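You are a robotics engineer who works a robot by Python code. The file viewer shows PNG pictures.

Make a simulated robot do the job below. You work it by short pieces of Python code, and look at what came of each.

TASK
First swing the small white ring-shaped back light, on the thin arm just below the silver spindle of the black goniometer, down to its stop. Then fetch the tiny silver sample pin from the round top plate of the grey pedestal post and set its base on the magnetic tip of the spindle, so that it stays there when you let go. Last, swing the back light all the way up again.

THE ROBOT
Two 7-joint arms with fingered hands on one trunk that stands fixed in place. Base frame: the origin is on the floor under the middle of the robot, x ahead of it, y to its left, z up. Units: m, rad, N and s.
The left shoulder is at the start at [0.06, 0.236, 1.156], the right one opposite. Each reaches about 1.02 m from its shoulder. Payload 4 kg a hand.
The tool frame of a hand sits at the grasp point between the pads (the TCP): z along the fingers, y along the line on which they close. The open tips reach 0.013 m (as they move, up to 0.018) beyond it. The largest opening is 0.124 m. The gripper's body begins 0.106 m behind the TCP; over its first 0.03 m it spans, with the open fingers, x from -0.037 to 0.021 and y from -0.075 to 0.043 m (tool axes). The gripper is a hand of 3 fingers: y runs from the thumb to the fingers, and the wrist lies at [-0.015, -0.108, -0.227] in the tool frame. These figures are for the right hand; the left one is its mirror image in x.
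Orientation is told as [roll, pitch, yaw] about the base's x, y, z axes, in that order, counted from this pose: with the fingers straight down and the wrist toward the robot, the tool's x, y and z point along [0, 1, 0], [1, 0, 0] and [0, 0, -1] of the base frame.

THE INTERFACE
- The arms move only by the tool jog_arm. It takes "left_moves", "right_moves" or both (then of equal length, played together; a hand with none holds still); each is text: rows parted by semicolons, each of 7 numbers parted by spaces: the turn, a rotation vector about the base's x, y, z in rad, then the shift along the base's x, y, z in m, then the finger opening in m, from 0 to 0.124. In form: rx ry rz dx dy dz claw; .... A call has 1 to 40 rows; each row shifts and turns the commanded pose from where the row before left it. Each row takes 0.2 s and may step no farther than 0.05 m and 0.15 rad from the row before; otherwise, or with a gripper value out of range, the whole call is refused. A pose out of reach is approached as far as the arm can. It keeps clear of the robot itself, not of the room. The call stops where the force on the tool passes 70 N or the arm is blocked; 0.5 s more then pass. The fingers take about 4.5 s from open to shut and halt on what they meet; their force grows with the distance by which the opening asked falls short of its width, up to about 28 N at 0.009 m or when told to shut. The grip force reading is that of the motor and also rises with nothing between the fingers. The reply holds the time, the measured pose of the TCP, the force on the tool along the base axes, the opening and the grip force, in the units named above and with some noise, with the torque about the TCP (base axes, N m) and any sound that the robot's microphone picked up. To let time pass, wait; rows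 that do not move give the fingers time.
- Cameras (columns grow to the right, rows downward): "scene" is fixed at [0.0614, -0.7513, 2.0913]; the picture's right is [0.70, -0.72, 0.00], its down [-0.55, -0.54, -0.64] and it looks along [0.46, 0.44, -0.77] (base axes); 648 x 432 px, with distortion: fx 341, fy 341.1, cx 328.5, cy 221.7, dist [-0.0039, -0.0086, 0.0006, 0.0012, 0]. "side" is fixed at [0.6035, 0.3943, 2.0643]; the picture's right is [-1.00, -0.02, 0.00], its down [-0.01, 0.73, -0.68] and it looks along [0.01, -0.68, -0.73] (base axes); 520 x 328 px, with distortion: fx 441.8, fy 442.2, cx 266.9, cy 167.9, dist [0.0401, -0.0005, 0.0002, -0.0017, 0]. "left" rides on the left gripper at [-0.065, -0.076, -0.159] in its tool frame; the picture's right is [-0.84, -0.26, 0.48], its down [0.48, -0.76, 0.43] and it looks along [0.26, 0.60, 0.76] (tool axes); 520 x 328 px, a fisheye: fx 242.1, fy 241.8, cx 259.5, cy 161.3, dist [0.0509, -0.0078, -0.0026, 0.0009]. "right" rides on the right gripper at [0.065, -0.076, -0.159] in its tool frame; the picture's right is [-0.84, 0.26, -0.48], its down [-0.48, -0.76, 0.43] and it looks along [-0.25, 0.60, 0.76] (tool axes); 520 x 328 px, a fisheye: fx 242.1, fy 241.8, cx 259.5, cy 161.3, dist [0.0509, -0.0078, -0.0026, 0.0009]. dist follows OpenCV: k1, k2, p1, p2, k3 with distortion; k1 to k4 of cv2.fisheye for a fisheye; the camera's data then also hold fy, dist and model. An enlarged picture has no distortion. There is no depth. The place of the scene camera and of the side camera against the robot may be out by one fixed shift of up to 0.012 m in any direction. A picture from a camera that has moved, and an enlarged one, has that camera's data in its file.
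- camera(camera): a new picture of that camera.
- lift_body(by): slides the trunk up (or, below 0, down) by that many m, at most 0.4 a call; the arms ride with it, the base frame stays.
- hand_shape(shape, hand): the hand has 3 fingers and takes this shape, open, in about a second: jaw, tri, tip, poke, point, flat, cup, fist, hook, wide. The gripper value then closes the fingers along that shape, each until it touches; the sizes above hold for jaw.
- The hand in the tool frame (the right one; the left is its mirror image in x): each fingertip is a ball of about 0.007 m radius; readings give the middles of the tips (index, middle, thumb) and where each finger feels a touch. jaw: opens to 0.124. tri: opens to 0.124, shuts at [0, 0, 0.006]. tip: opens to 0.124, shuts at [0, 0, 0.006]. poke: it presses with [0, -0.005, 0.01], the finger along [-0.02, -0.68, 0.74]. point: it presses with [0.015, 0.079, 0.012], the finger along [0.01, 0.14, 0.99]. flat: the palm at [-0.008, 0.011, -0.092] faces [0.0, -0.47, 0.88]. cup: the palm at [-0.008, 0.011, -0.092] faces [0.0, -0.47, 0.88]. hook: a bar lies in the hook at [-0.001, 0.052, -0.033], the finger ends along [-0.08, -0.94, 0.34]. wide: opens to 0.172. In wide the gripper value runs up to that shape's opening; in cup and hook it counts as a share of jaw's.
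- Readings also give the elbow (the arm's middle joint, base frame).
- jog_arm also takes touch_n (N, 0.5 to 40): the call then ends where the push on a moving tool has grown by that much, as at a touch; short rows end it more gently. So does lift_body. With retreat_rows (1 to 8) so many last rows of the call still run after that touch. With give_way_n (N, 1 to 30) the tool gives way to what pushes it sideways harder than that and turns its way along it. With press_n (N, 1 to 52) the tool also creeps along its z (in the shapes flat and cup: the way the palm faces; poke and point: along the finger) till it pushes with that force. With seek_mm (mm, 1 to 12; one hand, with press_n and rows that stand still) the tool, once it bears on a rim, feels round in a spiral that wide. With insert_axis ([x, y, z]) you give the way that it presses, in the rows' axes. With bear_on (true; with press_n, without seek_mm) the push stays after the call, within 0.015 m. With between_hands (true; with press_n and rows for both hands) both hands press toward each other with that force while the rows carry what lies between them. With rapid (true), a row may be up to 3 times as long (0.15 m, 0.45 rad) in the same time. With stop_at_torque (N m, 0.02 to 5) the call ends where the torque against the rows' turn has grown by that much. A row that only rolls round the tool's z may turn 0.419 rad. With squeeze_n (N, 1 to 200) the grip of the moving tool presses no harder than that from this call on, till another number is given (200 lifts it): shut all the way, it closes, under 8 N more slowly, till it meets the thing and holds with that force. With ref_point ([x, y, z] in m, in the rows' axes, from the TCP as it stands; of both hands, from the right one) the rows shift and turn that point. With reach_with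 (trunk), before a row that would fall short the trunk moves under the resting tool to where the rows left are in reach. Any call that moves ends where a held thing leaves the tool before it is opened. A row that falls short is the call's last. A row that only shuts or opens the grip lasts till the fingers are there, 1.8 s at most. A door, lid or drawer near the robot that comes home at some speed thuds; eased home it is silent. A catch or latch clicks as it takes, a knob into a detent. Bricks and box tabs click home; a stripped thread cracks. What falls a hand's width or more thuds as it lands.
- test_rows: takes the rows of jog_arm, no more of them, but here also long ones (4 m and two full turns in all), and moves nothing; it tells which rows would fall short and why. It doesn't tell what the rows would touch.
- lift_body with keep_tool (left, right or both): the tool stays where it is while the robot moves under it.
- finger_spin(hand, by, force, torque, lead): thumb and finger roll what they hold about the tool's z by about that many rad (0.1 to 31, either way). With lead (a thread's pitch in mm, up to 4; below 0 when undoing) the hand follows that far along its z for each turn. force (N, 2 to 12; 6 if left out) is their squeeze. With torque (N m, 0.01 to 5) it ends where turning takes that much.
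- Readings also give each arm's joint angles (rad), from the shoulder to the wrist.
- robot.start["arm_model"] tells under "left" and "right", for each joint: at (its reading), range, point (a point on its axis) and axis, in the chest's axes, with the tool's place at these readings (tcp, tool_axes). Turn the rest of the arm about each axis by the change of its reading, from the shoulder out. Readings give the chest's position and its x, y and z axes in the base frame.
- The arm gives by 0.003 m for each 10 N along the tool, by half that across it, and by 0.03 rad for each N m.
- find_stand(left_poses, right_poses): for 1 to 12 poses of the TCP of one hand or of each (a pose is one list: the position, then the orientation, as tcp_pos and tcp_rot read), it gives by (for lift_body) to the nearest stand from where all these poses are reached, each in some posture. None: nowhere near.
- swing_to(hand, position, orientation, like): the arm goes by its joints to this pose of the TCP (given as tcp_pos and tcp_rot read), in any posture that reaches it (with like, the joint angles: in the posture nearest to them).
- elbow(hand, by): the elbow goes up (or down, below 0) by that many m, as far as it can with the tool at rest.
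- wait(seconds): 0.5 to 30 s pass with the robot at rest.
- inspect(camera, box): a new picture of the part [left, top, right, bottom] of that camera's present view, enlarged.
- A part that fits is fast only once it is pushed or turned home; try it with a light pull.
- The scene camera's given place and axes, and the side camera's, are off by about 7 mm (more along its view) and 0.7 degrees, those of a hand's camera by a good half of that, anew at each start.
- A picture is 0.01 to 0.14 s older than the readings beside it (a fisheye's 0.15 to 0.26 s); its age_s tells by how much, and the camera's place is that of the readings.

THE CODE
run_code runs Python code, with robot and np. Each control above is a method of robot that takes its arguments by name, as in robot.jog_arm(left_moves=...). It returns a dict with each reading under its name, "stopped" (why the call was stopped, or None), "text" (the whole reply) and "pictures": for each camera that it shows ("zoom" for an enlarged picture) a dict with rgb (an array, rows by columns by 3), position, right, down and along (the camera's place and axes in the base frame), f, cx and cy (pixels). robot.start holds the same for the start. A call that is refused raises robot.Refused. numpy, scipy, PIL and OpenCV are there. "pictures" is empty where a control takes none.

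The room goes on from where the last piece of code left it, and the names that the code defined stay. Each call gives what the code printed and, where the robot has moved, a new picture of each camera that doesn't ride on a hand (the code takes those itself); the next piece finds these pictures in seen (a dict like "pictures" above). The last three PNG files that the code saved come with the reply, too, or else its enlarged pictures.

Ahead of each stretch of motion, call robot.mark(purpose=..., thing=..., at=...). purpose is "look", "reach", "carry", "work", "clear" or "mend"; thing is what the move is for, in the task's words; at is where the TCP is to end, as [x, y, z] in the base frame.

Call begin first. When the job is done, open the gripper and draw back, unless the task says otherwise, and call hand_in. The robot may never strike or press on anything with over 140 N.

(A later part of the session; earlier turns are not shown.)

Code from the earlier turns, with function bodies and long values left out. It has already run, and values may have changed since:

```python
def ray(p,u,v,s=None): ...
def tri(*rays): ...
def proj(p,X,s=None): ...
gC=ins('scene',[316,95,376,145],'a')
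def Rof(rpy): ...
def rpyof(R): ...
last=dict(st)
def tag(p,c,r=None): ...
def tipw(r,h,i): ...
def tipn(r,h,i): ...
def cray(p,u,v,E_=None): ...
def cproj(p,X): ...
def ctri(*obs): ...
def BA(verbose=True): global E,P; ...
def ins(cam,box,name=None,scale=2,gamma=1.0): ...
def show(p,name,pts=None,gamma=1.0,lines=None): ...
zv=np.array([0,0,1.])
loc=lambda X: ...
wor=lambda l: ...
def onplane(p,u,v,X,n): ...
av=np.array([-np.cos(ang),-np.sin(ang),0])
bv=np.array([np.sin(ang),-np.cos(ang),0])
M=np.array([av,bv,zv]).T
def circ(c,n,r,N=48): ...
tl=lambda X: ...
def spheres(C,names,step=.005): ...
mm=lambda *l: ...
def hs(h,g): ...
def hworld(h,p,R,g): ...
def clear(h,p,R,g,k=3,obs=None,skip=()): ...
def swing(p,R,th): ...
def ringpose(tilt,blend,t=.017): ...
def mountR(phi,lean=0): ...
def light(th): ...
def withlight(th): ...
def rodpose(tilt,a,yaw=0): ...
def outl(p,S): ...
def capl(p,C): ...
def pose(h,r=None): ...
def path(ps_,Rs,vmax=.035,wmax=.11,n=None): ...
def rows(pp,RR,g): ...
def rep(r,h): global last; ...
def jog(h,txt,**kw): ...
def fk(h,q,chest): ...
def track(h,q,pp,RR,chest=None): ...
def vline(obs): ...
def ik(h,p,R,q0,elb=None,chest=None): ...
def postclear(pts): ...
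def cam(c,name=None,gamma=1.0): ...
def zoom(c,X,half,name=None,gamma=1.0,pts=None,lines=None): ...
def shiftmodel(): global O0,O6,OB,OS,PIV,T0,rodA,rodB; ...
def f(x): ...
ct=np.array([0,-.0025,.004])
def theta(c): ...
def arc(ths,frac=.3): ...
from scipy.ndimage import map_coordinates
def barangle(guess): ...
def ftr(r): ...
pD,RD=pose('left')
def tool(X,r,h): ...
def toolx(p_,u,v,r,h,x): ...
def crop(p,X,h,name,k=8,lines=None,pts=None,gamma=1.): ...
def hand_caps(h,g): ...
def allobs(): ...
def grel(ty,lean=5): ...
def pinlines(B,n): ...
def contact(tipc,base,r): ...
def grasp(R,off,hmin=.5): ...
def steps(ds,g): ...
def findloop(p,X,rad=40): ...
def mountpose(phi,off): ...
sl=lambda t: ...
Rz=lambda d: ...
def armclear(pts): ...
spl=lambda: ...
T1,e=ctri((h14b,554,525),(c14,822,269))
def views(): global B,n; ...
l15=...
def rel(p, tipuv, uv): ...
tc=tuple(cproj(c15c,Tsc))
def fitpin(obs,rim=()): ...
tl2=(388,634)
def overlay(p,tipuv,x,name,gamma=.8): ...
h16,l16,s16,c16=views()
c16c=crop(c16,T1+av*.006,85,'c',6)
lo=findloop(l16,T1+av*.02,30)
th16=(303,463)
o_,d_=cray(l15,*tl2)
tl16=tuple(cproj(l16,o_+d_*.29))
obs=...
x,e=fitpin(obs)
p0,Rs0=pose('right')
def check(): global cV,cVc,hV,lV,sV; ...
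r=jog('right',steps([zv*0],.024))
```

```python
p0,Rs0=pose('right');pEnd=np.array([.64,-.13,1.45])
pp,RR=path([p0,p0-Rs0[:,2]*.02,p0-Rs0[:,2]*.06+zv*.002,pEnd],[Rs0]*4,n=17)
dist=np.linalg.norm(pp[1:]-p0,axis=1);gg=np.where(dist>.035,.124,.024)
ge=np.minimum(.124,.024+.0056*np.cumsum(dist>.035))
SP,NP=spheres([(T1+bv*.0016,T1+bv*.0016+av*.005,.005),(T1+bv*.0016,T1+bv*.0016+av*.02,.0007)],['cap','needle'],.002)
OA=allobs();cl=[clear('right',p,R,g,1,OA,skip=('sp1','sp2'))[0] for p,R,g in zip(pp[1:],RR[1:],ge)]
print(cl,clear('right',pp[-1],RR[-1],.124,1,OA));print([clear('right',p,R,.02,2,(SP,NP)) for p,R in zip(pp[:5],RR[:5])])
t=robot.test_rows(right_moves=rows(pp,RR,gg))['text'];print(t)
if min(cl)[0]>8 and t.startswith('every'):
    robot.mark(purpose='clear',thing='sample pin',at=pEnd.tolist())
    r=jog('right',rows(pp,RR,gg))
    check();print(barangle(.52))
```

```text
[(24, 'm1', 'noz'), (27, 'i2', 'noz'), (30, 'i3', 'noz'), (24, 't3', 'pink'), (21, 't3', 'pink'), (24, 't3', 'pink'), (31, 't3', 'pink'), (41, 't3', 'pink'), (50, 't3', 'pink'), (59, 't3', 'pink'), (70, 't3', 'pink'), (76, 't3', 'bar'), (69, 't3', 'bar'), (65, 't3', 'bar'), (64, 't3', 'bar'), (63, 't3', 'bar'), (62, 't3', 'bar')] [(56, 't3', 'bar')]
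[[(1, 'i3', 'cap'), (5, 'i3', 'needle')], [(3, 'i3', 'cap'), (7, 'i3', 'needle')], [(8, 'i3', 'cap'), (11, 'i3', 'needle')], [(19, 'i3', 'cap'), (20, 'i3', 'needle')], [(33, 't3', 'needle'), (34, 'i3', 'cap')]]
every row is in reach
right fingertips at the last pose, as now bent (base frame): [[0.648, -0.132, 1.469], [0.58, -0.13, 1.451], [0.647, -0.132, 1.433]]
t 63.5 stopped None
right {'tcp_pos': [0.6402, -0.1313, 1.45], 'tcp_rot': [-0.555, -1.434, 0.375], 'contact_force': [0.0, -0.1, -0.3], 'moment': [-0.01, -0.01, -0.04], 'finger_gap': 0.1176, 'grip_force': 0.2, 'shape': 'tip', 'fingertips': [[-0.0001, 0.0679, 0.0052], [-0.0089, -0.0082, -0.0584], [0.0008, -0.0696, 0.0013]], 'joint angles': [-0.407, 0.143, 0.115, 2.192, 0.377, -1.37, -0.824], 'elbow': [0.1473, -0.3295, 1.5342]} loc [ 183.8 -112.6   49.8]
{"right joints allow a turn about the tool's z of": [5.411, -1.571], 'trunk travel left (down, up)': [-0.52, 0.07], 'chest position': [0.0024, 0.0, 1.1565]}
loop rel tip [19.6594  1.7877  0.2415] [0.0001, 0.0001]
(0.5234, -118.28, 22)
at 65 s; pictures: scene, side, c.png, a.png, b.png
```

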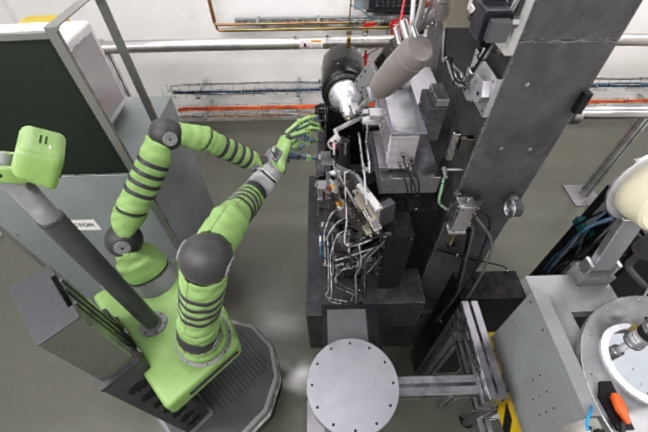

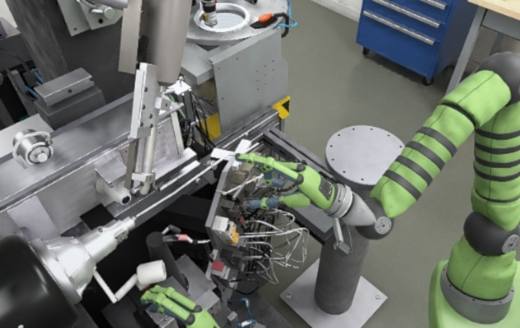

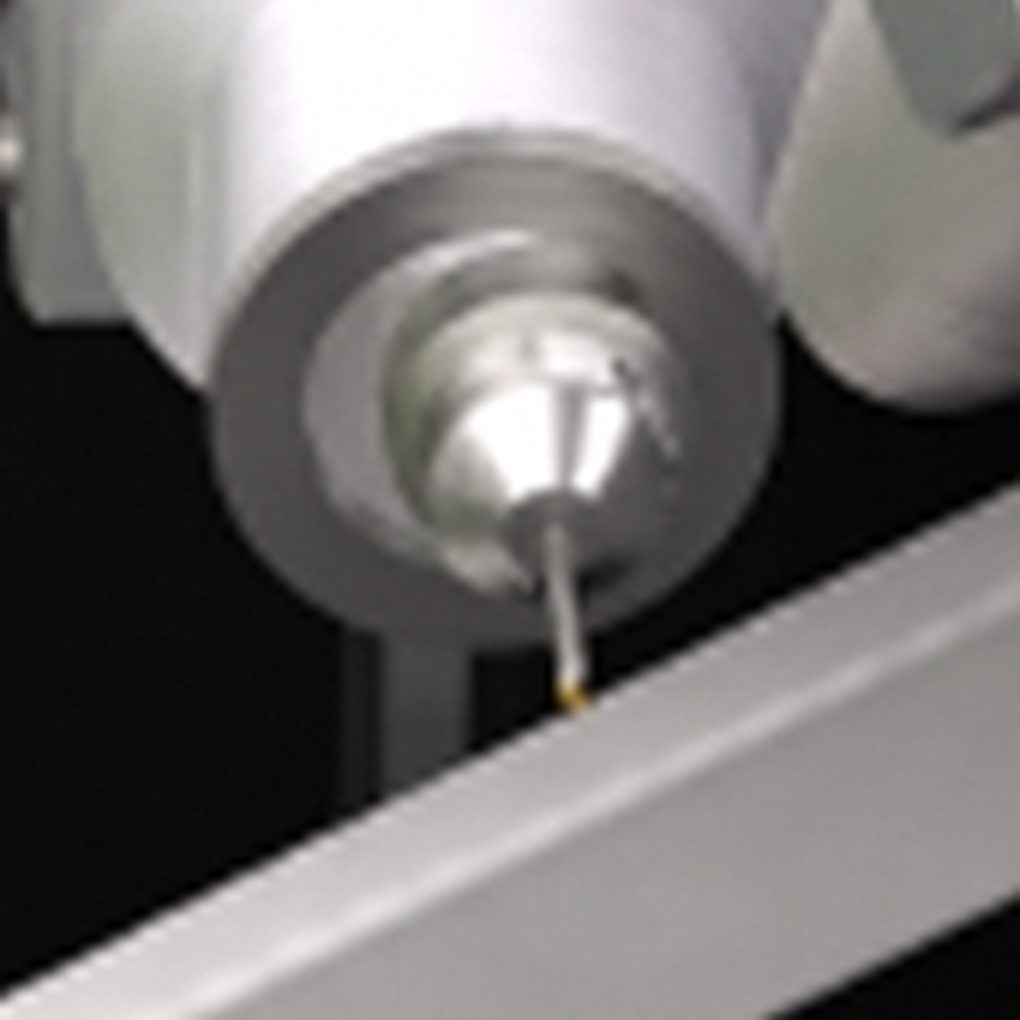

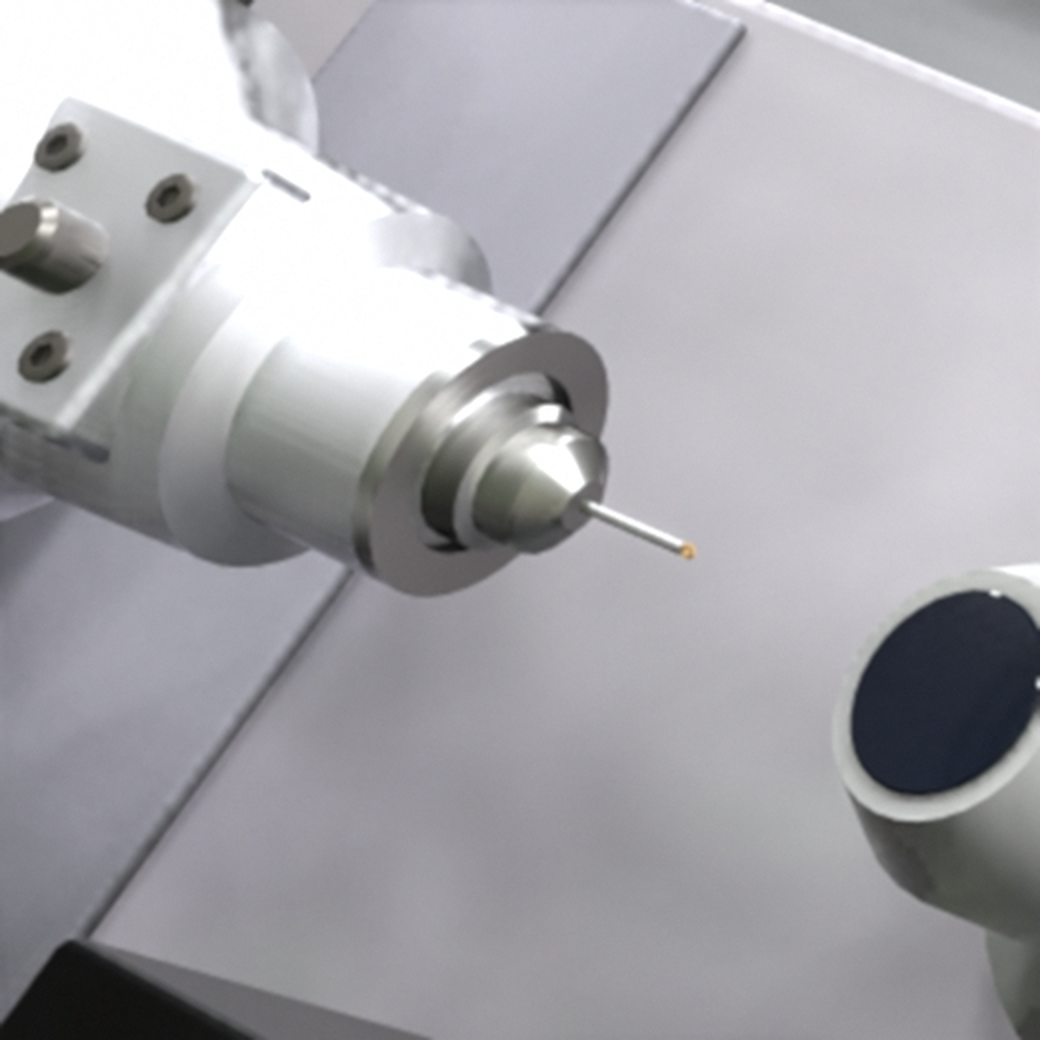

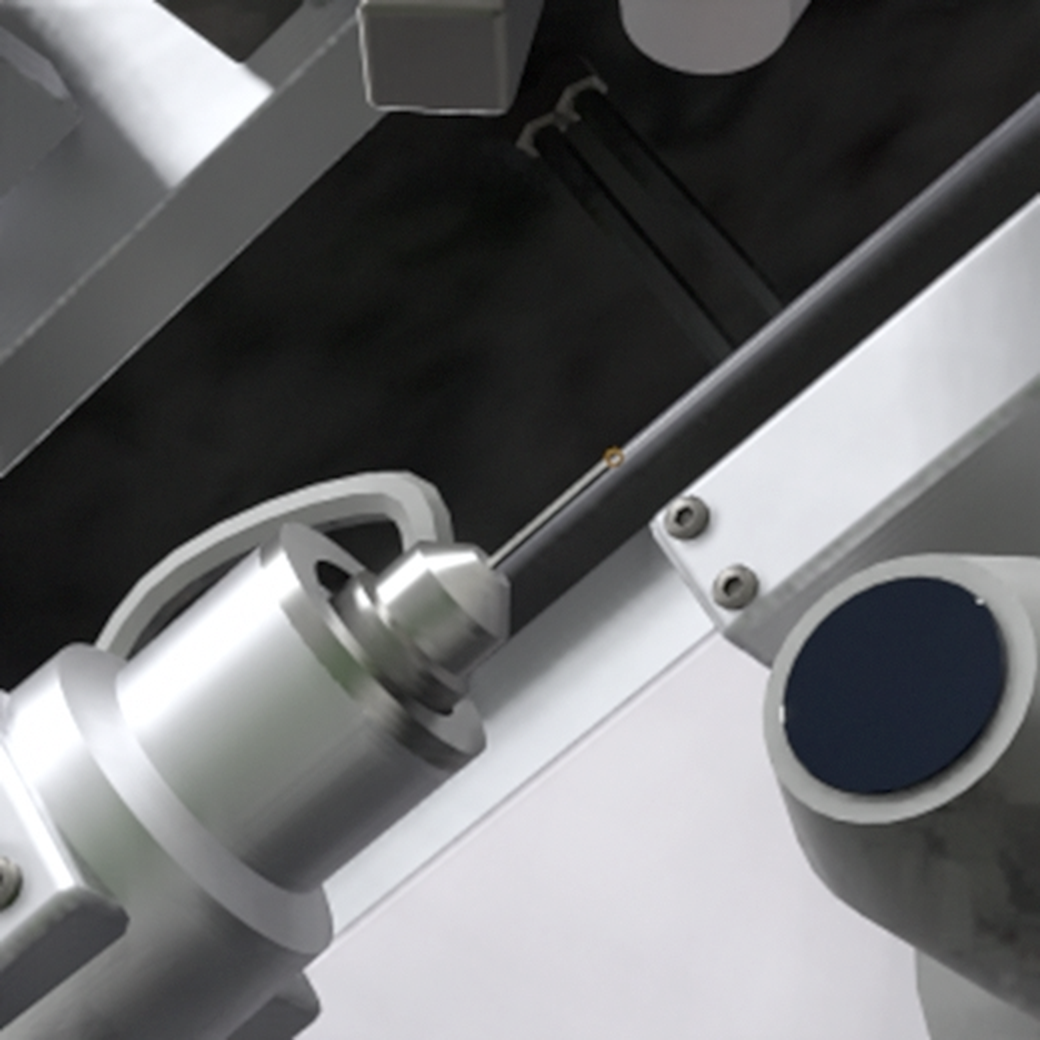

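```python
p0,Rs0=pose('left');pT=pD-RD[:,1]*.001
pp,RR=path([p0,pT],[Rs0,Rs0],n=9)
print(min(clear('left',p,R,.032,1,withlight(.524),('stem','lbar')) for p,R in zip(pp,RR)))
robot.mark(purpose='reach',thing='back light',at=pT.tolist())
r=jog('left',rows(pp,RR,.028))
if not r['stopped'] and np.linalg.norm(r['left_contact_force'])<3:
    r=jog('left','0 0 0 0 0 0 0; 0 0 0 0 0 0 0',squeeze_n=8)
    print(ftr(r),barangle(.52))
zoom('side',pT,45,'a',.7);zoom('left',pT+av*.02,60,'b',.7);
```

```text
[(11, 't3', 'block')]
t 67.3 stopped None
left {'tcp_pos': [0.8691, -0.004, 1.2823], 'tcp_rot': [-0.115, -1.488, -0.335], 'contact_force': [-0.1, -0.6, 0.3], 'moment': [-0.02, 0.01, -0.02], 'finger_gap': 0.0283, 'grip_force': 0.0, 'shape': 'jaw', 'fingertips': [[-0.0079, 0.0212, 0.0054], [0.0096, 0.0219, 0.0052], [-0.0001, -0.0218, 0.0079]], 'joint angles': [-0.353, 0.867, -0.209, 1.506, -0.3, -1.269, 0.065], 'elbow': [0.368, 0.2113, 1.4063]} loc [ -68.1  -40.7 -117.9]
{"left joints allow a turn about the tool's z of": [3.491, -6.283], 'trunk travel left (down, up)': [-0.52, 0.07], 'chest position': [0.0027, 0.0, 1.1565]}
t 68.8 stopped None
left {'tcp_pos': [0.8676, -0.0052, 1.2841], 'tcp_rot': [-0.121, -1.488, -0.326], 'contact_force': [-0.1, 1.0, 2.9], 'mean force': [-0.09, 0.49, 1.34], 'moment': [-0.04, -0.04, 0.0], 'finger_gap': 0.0109, 'grip_force': 7.8, 'shape': 'jaw', 'fingertips': [[-0.0084, 0.0102, 0.006], [0.0085, 0.0086, 0.0051], [0.0, -0.0163, 0.0085]], 'touch': [[-0.0078, 0.0052, 0.0064], [0.0094, 0.0036, 0.0061], [0.0003, -0.0089, 0.0045]], 'joint angles': [-0.353, 0.867, -0.209, 1.506, -0.3, -1.271, 0.065], 'elbow': [0.368, 0.2113, 1.4063]} loc [ -66.2  -40.9 -116.1]
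{"left joints allow a turn about the tool's z of": [3.491, -6.283], 'trunk travel left (down, up)': [-0.52, 0.07], 'chest position': [0.0025, 0.0, 1.1565]}
{'theta': 0.54, 'tang': -1.36, 'rad_out': -0.34, 'a': -0.28} (0.5235, -118.3, 22)
at 70 s; pictures: scene, side, a.png, b.png
```

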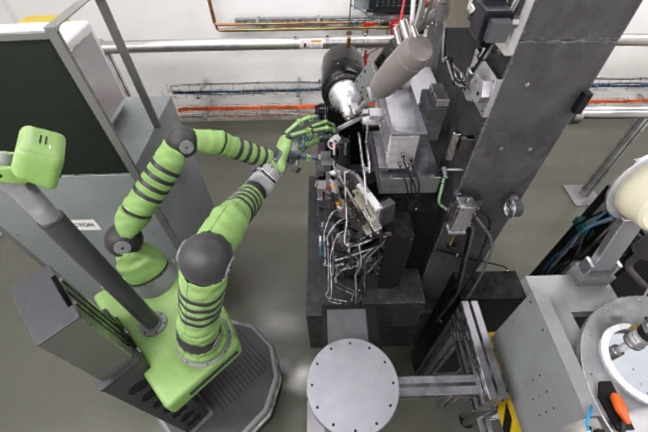

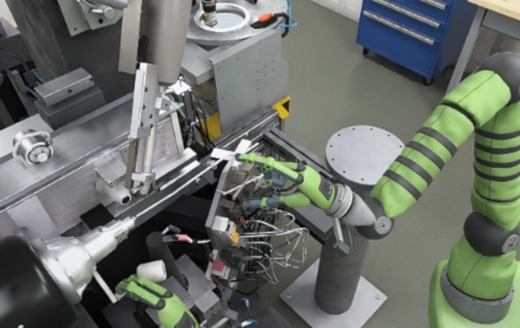

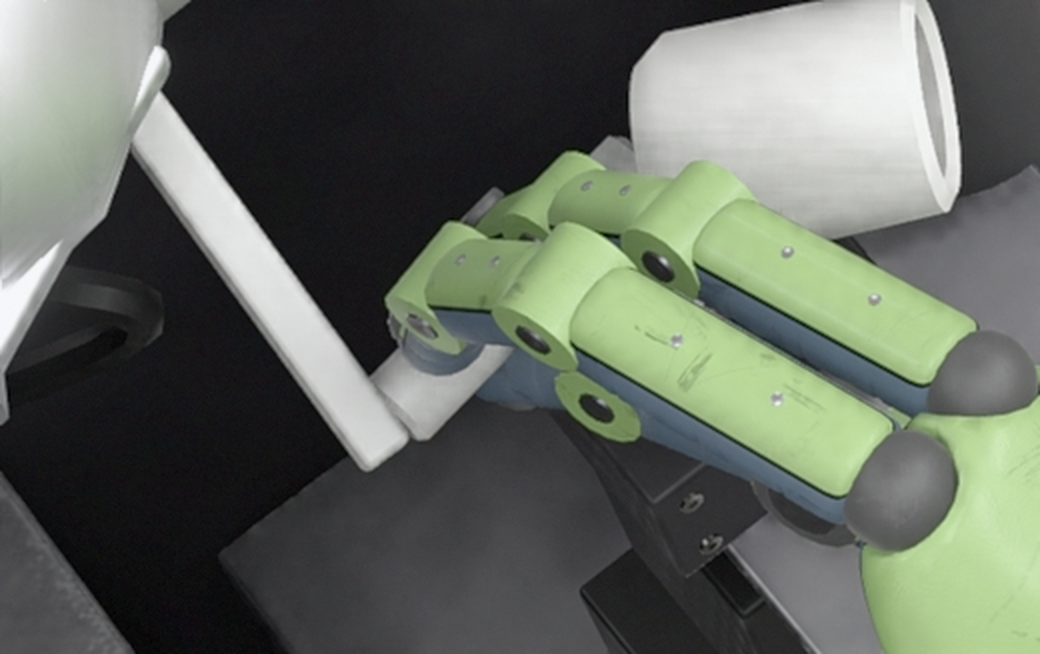

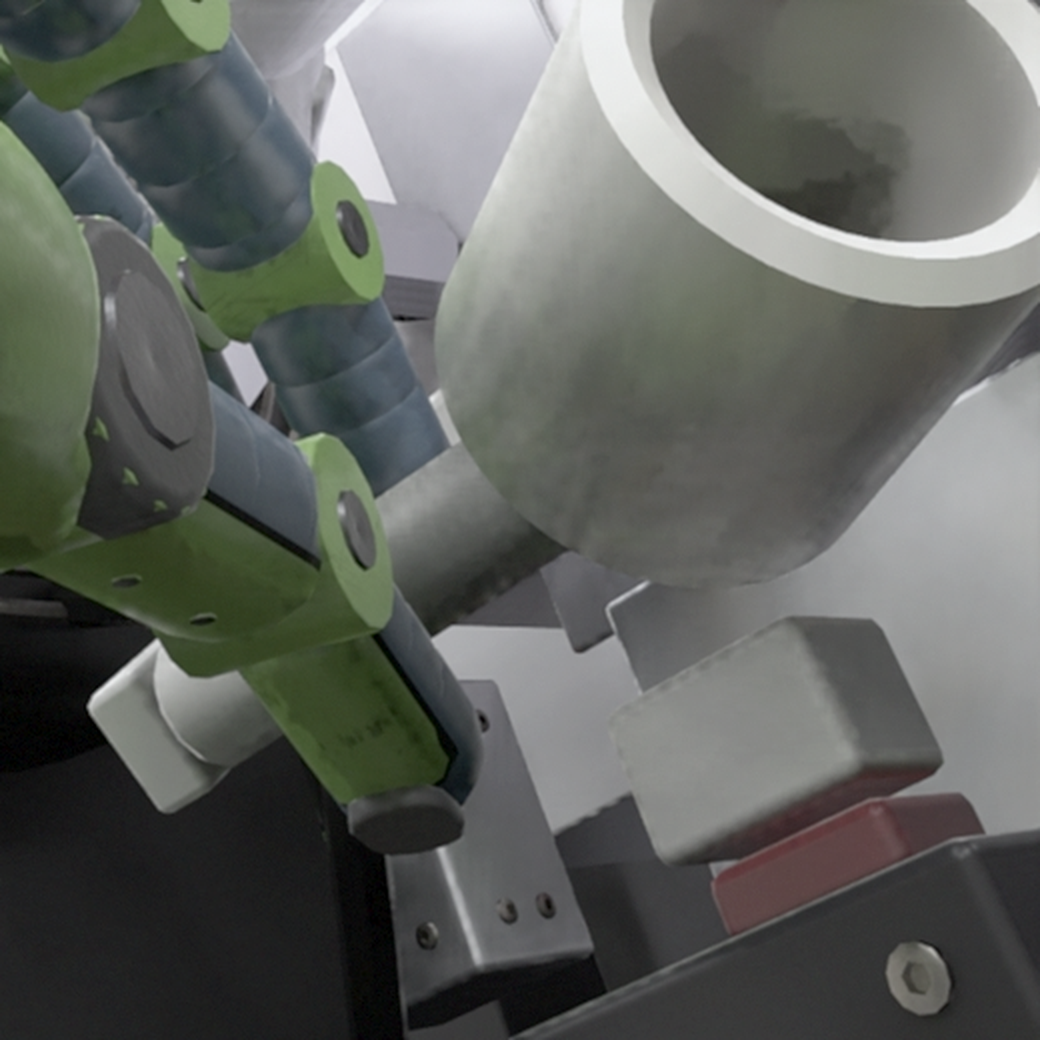

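```python
p0,Rs0=pose('left');t0=theta(p0+Rs0@ct)
ths=t0-np.cumsum([.015,.03]+[.04]*10+[.03,.02]);ths=np.r_[ths,np.arange(ths[-1]-.014,-.065,-.012)];ths=np.r_[ths,[ths[-1]]*3]
pp,RR=arc(ths,.25)
SR,NR=hworld('right',*pose('right'),.124)
print(len(ths),ths[-1],clear('left',pp[-1],RR[-1],.014,2),min(clear('left',p,R,.014,1,(SR,NR)) for p,R in zip(pp,RR)))
robot.mark(purpose='work',thing='back light',at=arc([0.],.25)[0][-1].tolist())
r=jog('left',rows(pp,RR,0),touch_n=11)
f_=ftr(r);print(f_)
cU=zoom('scene',mm(-60,-10,-45),36,'a',.8)
def barang2(z):
    g=z['rgb'].astype(float).mean(2);out=[]
    for b in np.r_[np.arange(-36,-6,2),np.arange(26,44,2)]:
        X=[mm(-88,b,k) for k in np.arange(-62,-74,-.1)]
        uv=(np.array([cproj(z,x) for x in X])+.5)/2-.5
        v=map_coordinates(g,[uv[:,1],uv[:,0]],order=1);th=(v[:10].mean()+v[-10:].mean())/2
        if v[:10].mean()-v[-10:].mean()>60: out.append(loc(X[np.argmax(v<th)]))
    out=np.array(out);k=np.polyfit(out[:,1],out[:,2],1);return round(np.arctan(k[0]),4),round(np.polyval(k,-.03)*1000,2),len(out)
print('start',barang2(gC),'now',barang2(cU))
```

```text
26 -0.06498589272278456 [(12, 'm2', 'sp4'), (19, 'm2', 'gon')] [(151, 'cam', 't3')]
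t 75.2 stopped stopped in row 25 (left hand): the force on the tool changed by as much as was asked; the commanded pose now lies on the row's line, as far along as the tool got
left {'tcp_pos': [0.8568, 0.0078, 1.344], 'tcp_rot': [0.167, -1.332, -0.614], 'contact_force': [-3.6, 1.2, -3.8], 'mean force': [-7.12, 1.91, -7.97], 'moment': [0.0, 0.07, 0.04], 'finger_gap': 0.0098, 'grip_force': 7.5, 'shape': 'jaw', 'fingertips': [[-0.0092, 0.0075, 0.005], [0.0102, 0.0064, 0.0041], [0.0015, -0.0176, 0.0074]], 'touch': [[-0.0079, 0.0021, 0.0058], [0.0092, 0.001, 0.0072], [0.0004, -0.0106, 0.0066]], 'joint angles': [-0.405, 0.686, -0.234, 1.543, -0.363, -0.974, 0.08], 'elbow': [0.3256, 0.2368, 1.4591]} loc [-67.8 -57.8 -56.2]
{"left joints allow a turn about the tool's z of": [4.189, -6.283], 'trunk travel left (down, up)': [-0.519, 0.071], 'chest position': [0.0025, 0.0001, 1.1565], 'stopped in row 25 (left hand)': "the force on the tool changed by as much as was asked; the commanded pose now lies on the row's line, as far along as the tool got"}
{'theta': -0.0139, 'tang': 8.06, 'rad_out': 6.27, 'a': 3.68}
start (0.0008, -65.94, 24) now (0.0011, -66.0, 24)
at 75 s; pictures: scene, side, a.png
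```

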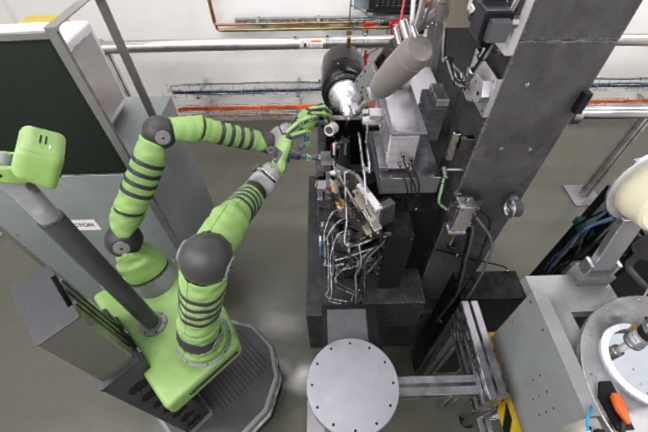

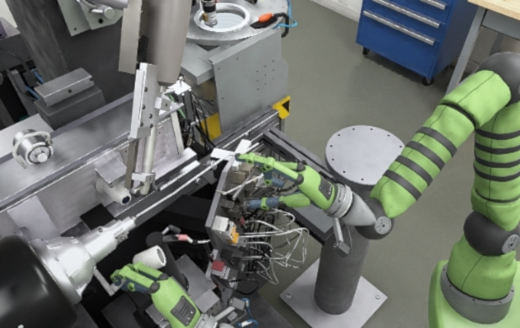

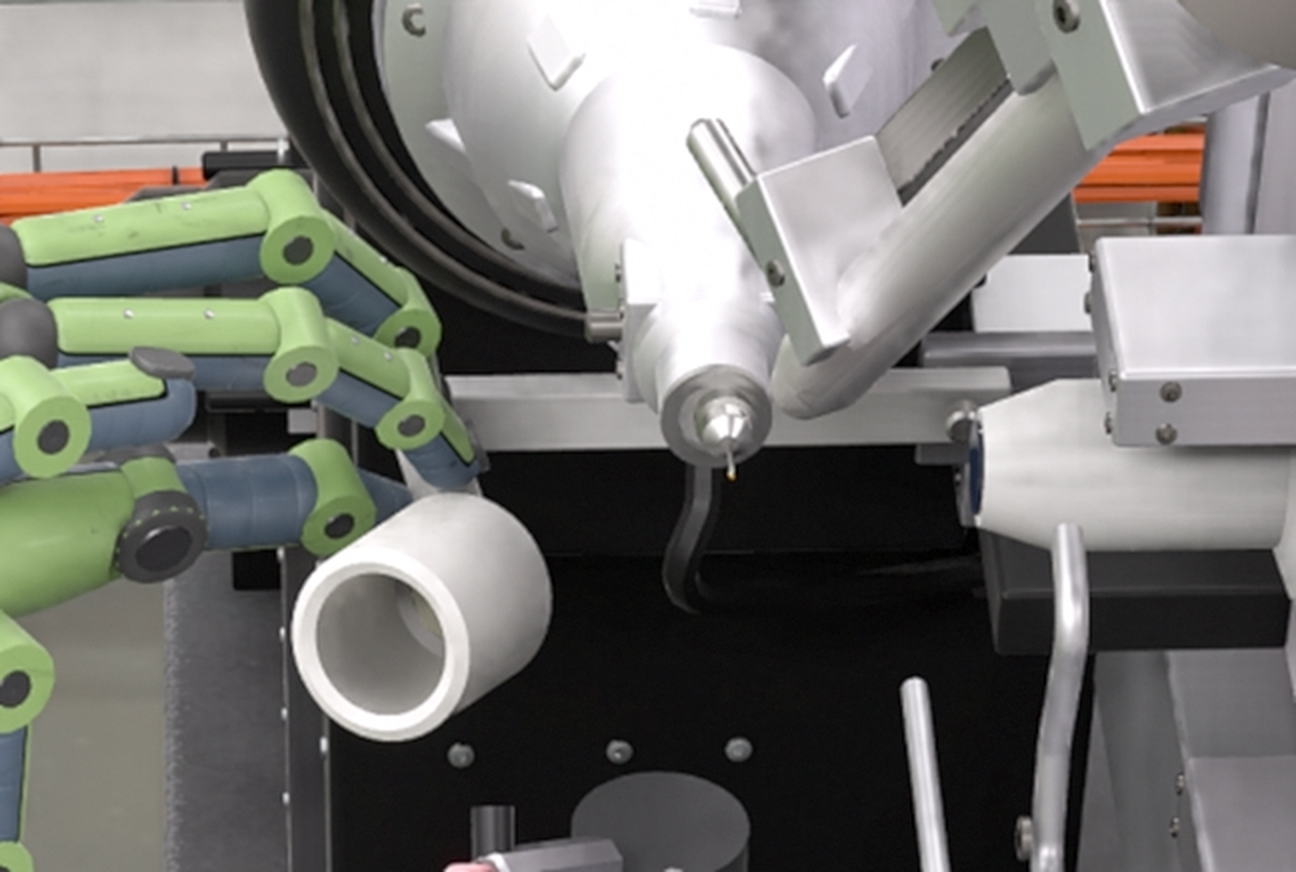

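```python
p0,Rs0=pose('left');pE=p0-Rs0[:,2]*.135
pp,RR=path([p0,pE],[Rs0,Rs0],n=14)
dist=np.linalg.norm(pp[1:]-p0,axis=1);gg=np.where(dist>.04,.124,.03);ge=np.minimum(.124,.03+.0075*np.cumsum(dist>.04))
tr_=track('left',last['left_joint angles'],pp,RR);pc=min(postclear(t[1]) for t in tr_)
cl=[clear('left',p,R,g,1,withlight(0),('stem','lbar'))[0] for p,R,g in zip(pp[1:],RR[1:],ge)]
print(pc,tr_[-1][1][3],cl,clear('left',pp[-1],RR[-1],.124,1,(SR,NR)))
if pc>.05 and min(cl)[0]>4:
    robot.mark(purpose='clear',thing='back light',at=pE.tolist())
    r=jog('left','0 0 0 0 0 0 0.03; '+rows(pp,RR,gg))
    check()
    cU=zoom('scene',mm(-60,-10,-45),36,'c',.8);print(barang2(cU))
    zoom('side',mm(-20,-40,-25),70,'b',.8)
```

```text
0.056 [0.2244 0.2983 1.5163] [(12, 'm2', 'sp4'), (16, 't2', 'ring'), (15, 'i3', 'ring'), (17, 'i3', 'ring'), (25, 'i3', 'ring'), (33, 'i3', 'ring'), (41, 'i3', 'ring'), (50, 'i3', 'ring'), (59, 'i3', 'ring'), (69, 'i3', 'ring'), (80, 'i3', 'ring'), (89, 'i3', 'ring'), (95, 'i3', 'ring'), (99, 'i3', 'ring')] [(106, 'cam', 'cam')]
t 80.8 stopped None
left {'tcp_pos': [0.7387, 0.0633, 1.3759], 'tcp_rot': [0.171, -1.336, -0.618], 'contact_force': [-0.1, 0.1, -0.9], 'moment': [-0.01, 0.01, 0.02], 'finger_gap': 0.1176, 'grip_force': 0.1, 'shape': 'jaw', 'fingertips': [[-0.0078, 0.0685, 0.0051], [0.0094, 0.0695, 0.0052], [-0.0004, -0.0694, 0.0016]], 'joint angles': [-0.422, 0.358, -0.241, 1.951, -0.398, -1.051, 0.021], 'elbow': [0.2238, 0.2988, 1.5174]} loc [ -23.5 -180.5  -24.3]
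{"left joints allow a turn about the tool's z of": [5.411, -6.283], 'trunk travel left (down, up)': [-0.52, 0.07], 'chest position': [0.0027, 0.0005, 1.1564]}
loop rel tip [21.1584  1.4597  2.309 ] [0.0011, 0.0011]
(0.0011, -66.0, 24)
at 83 s; pictures: scene, side, a.png, c.png, b.png
```

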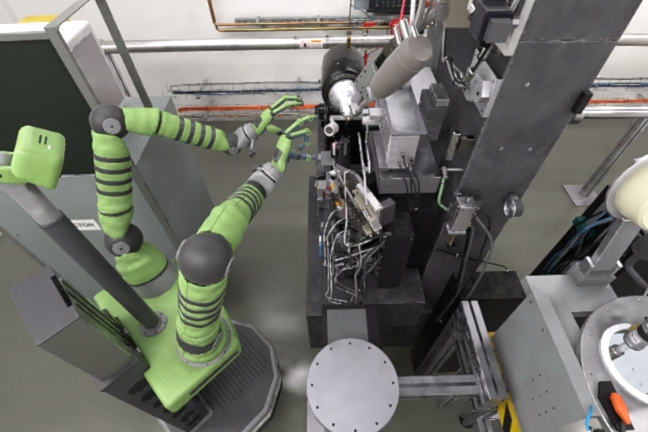

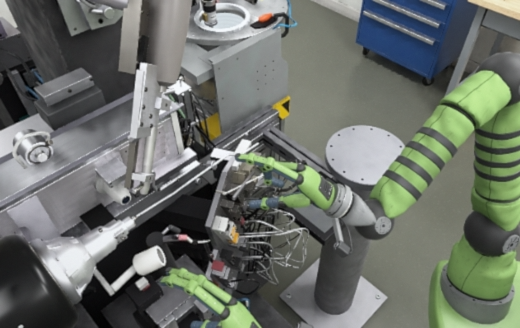

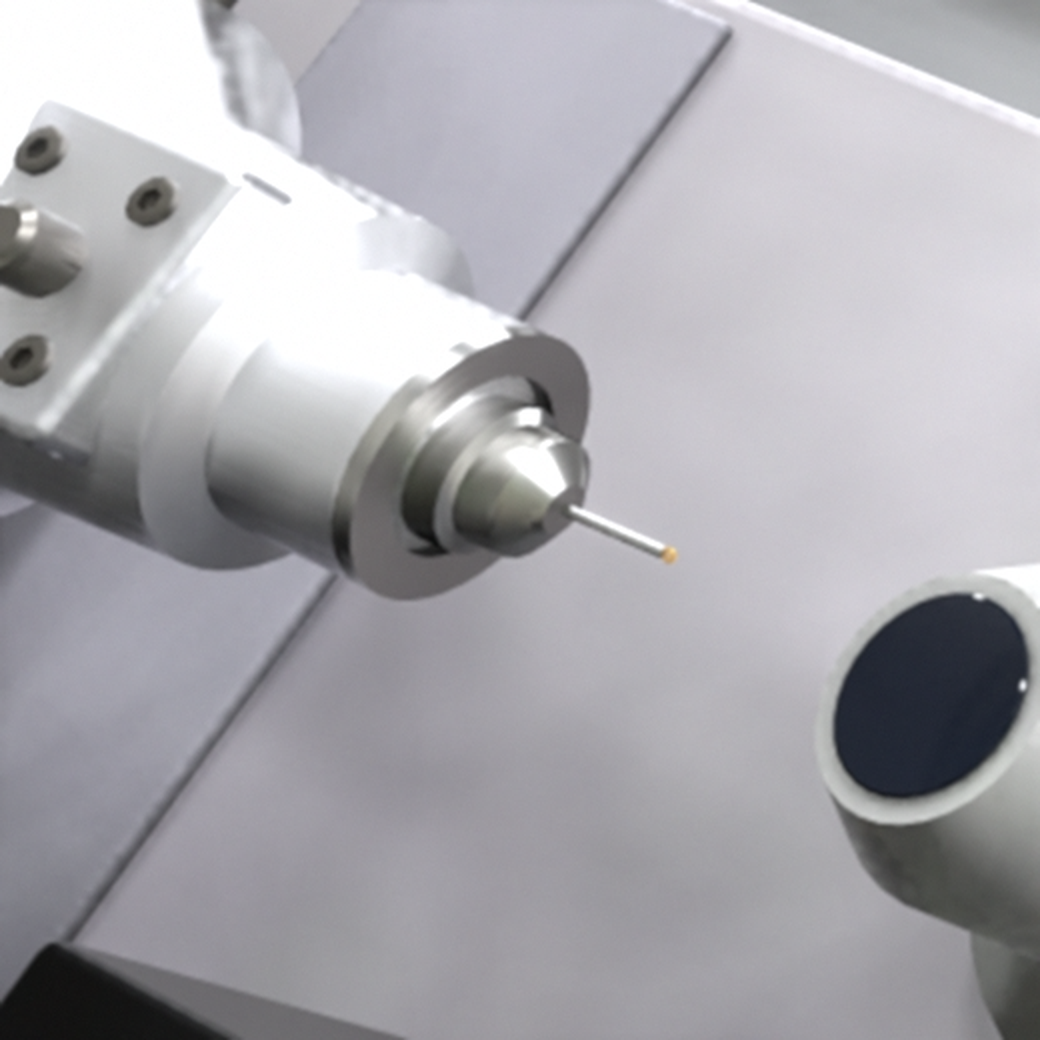

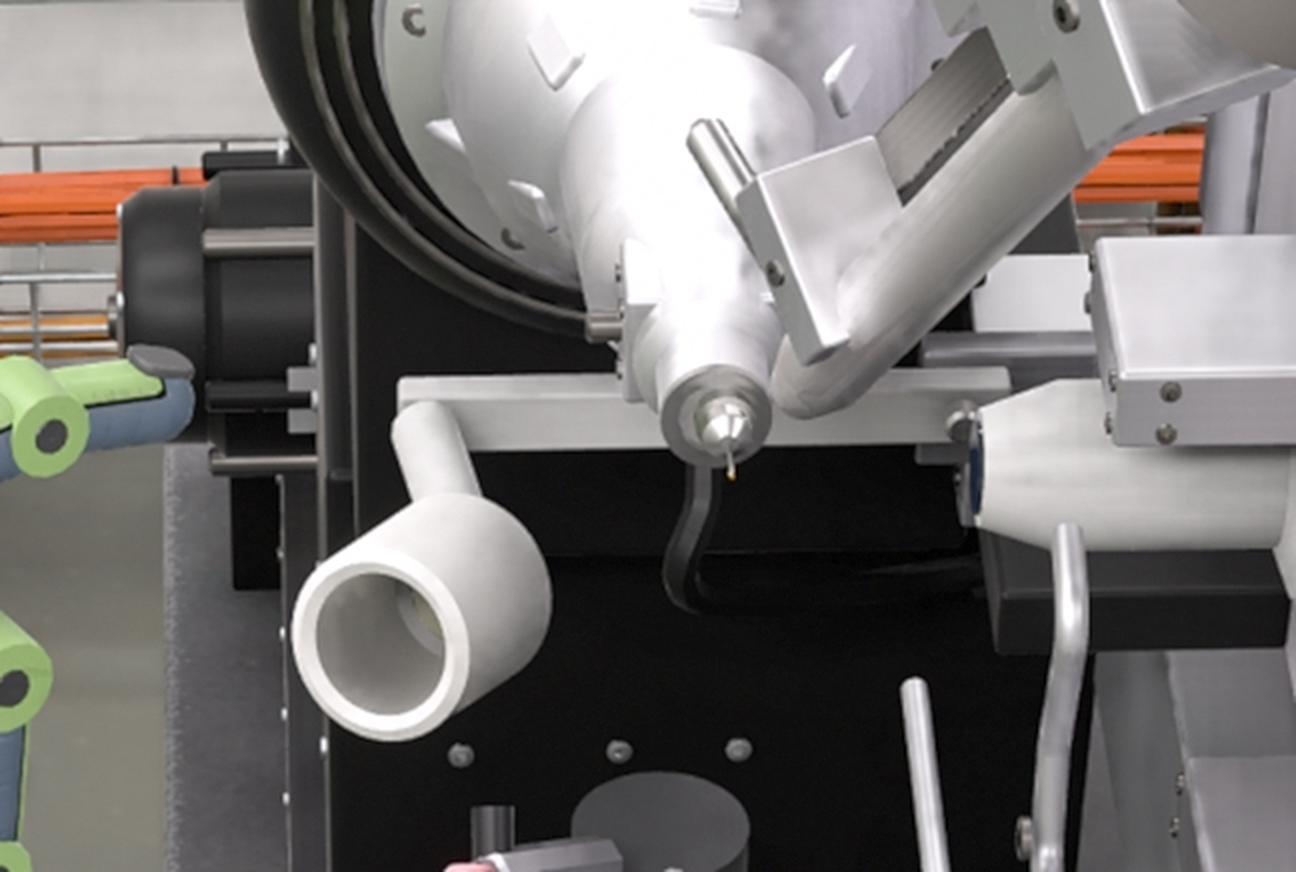

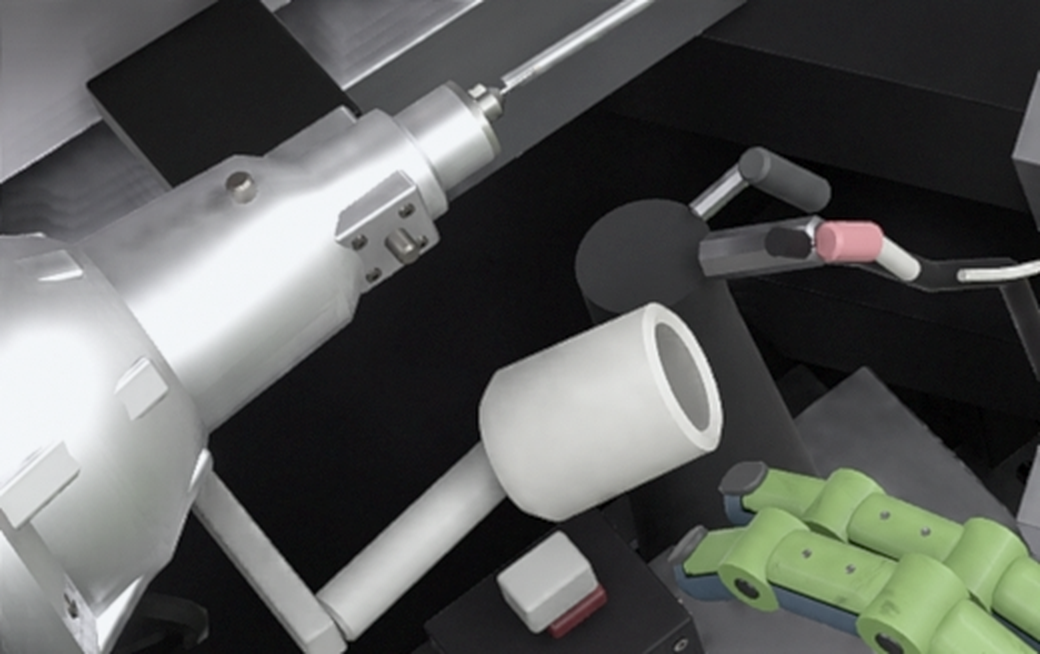

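Request:
hand_in()

```text
Handed in.
```

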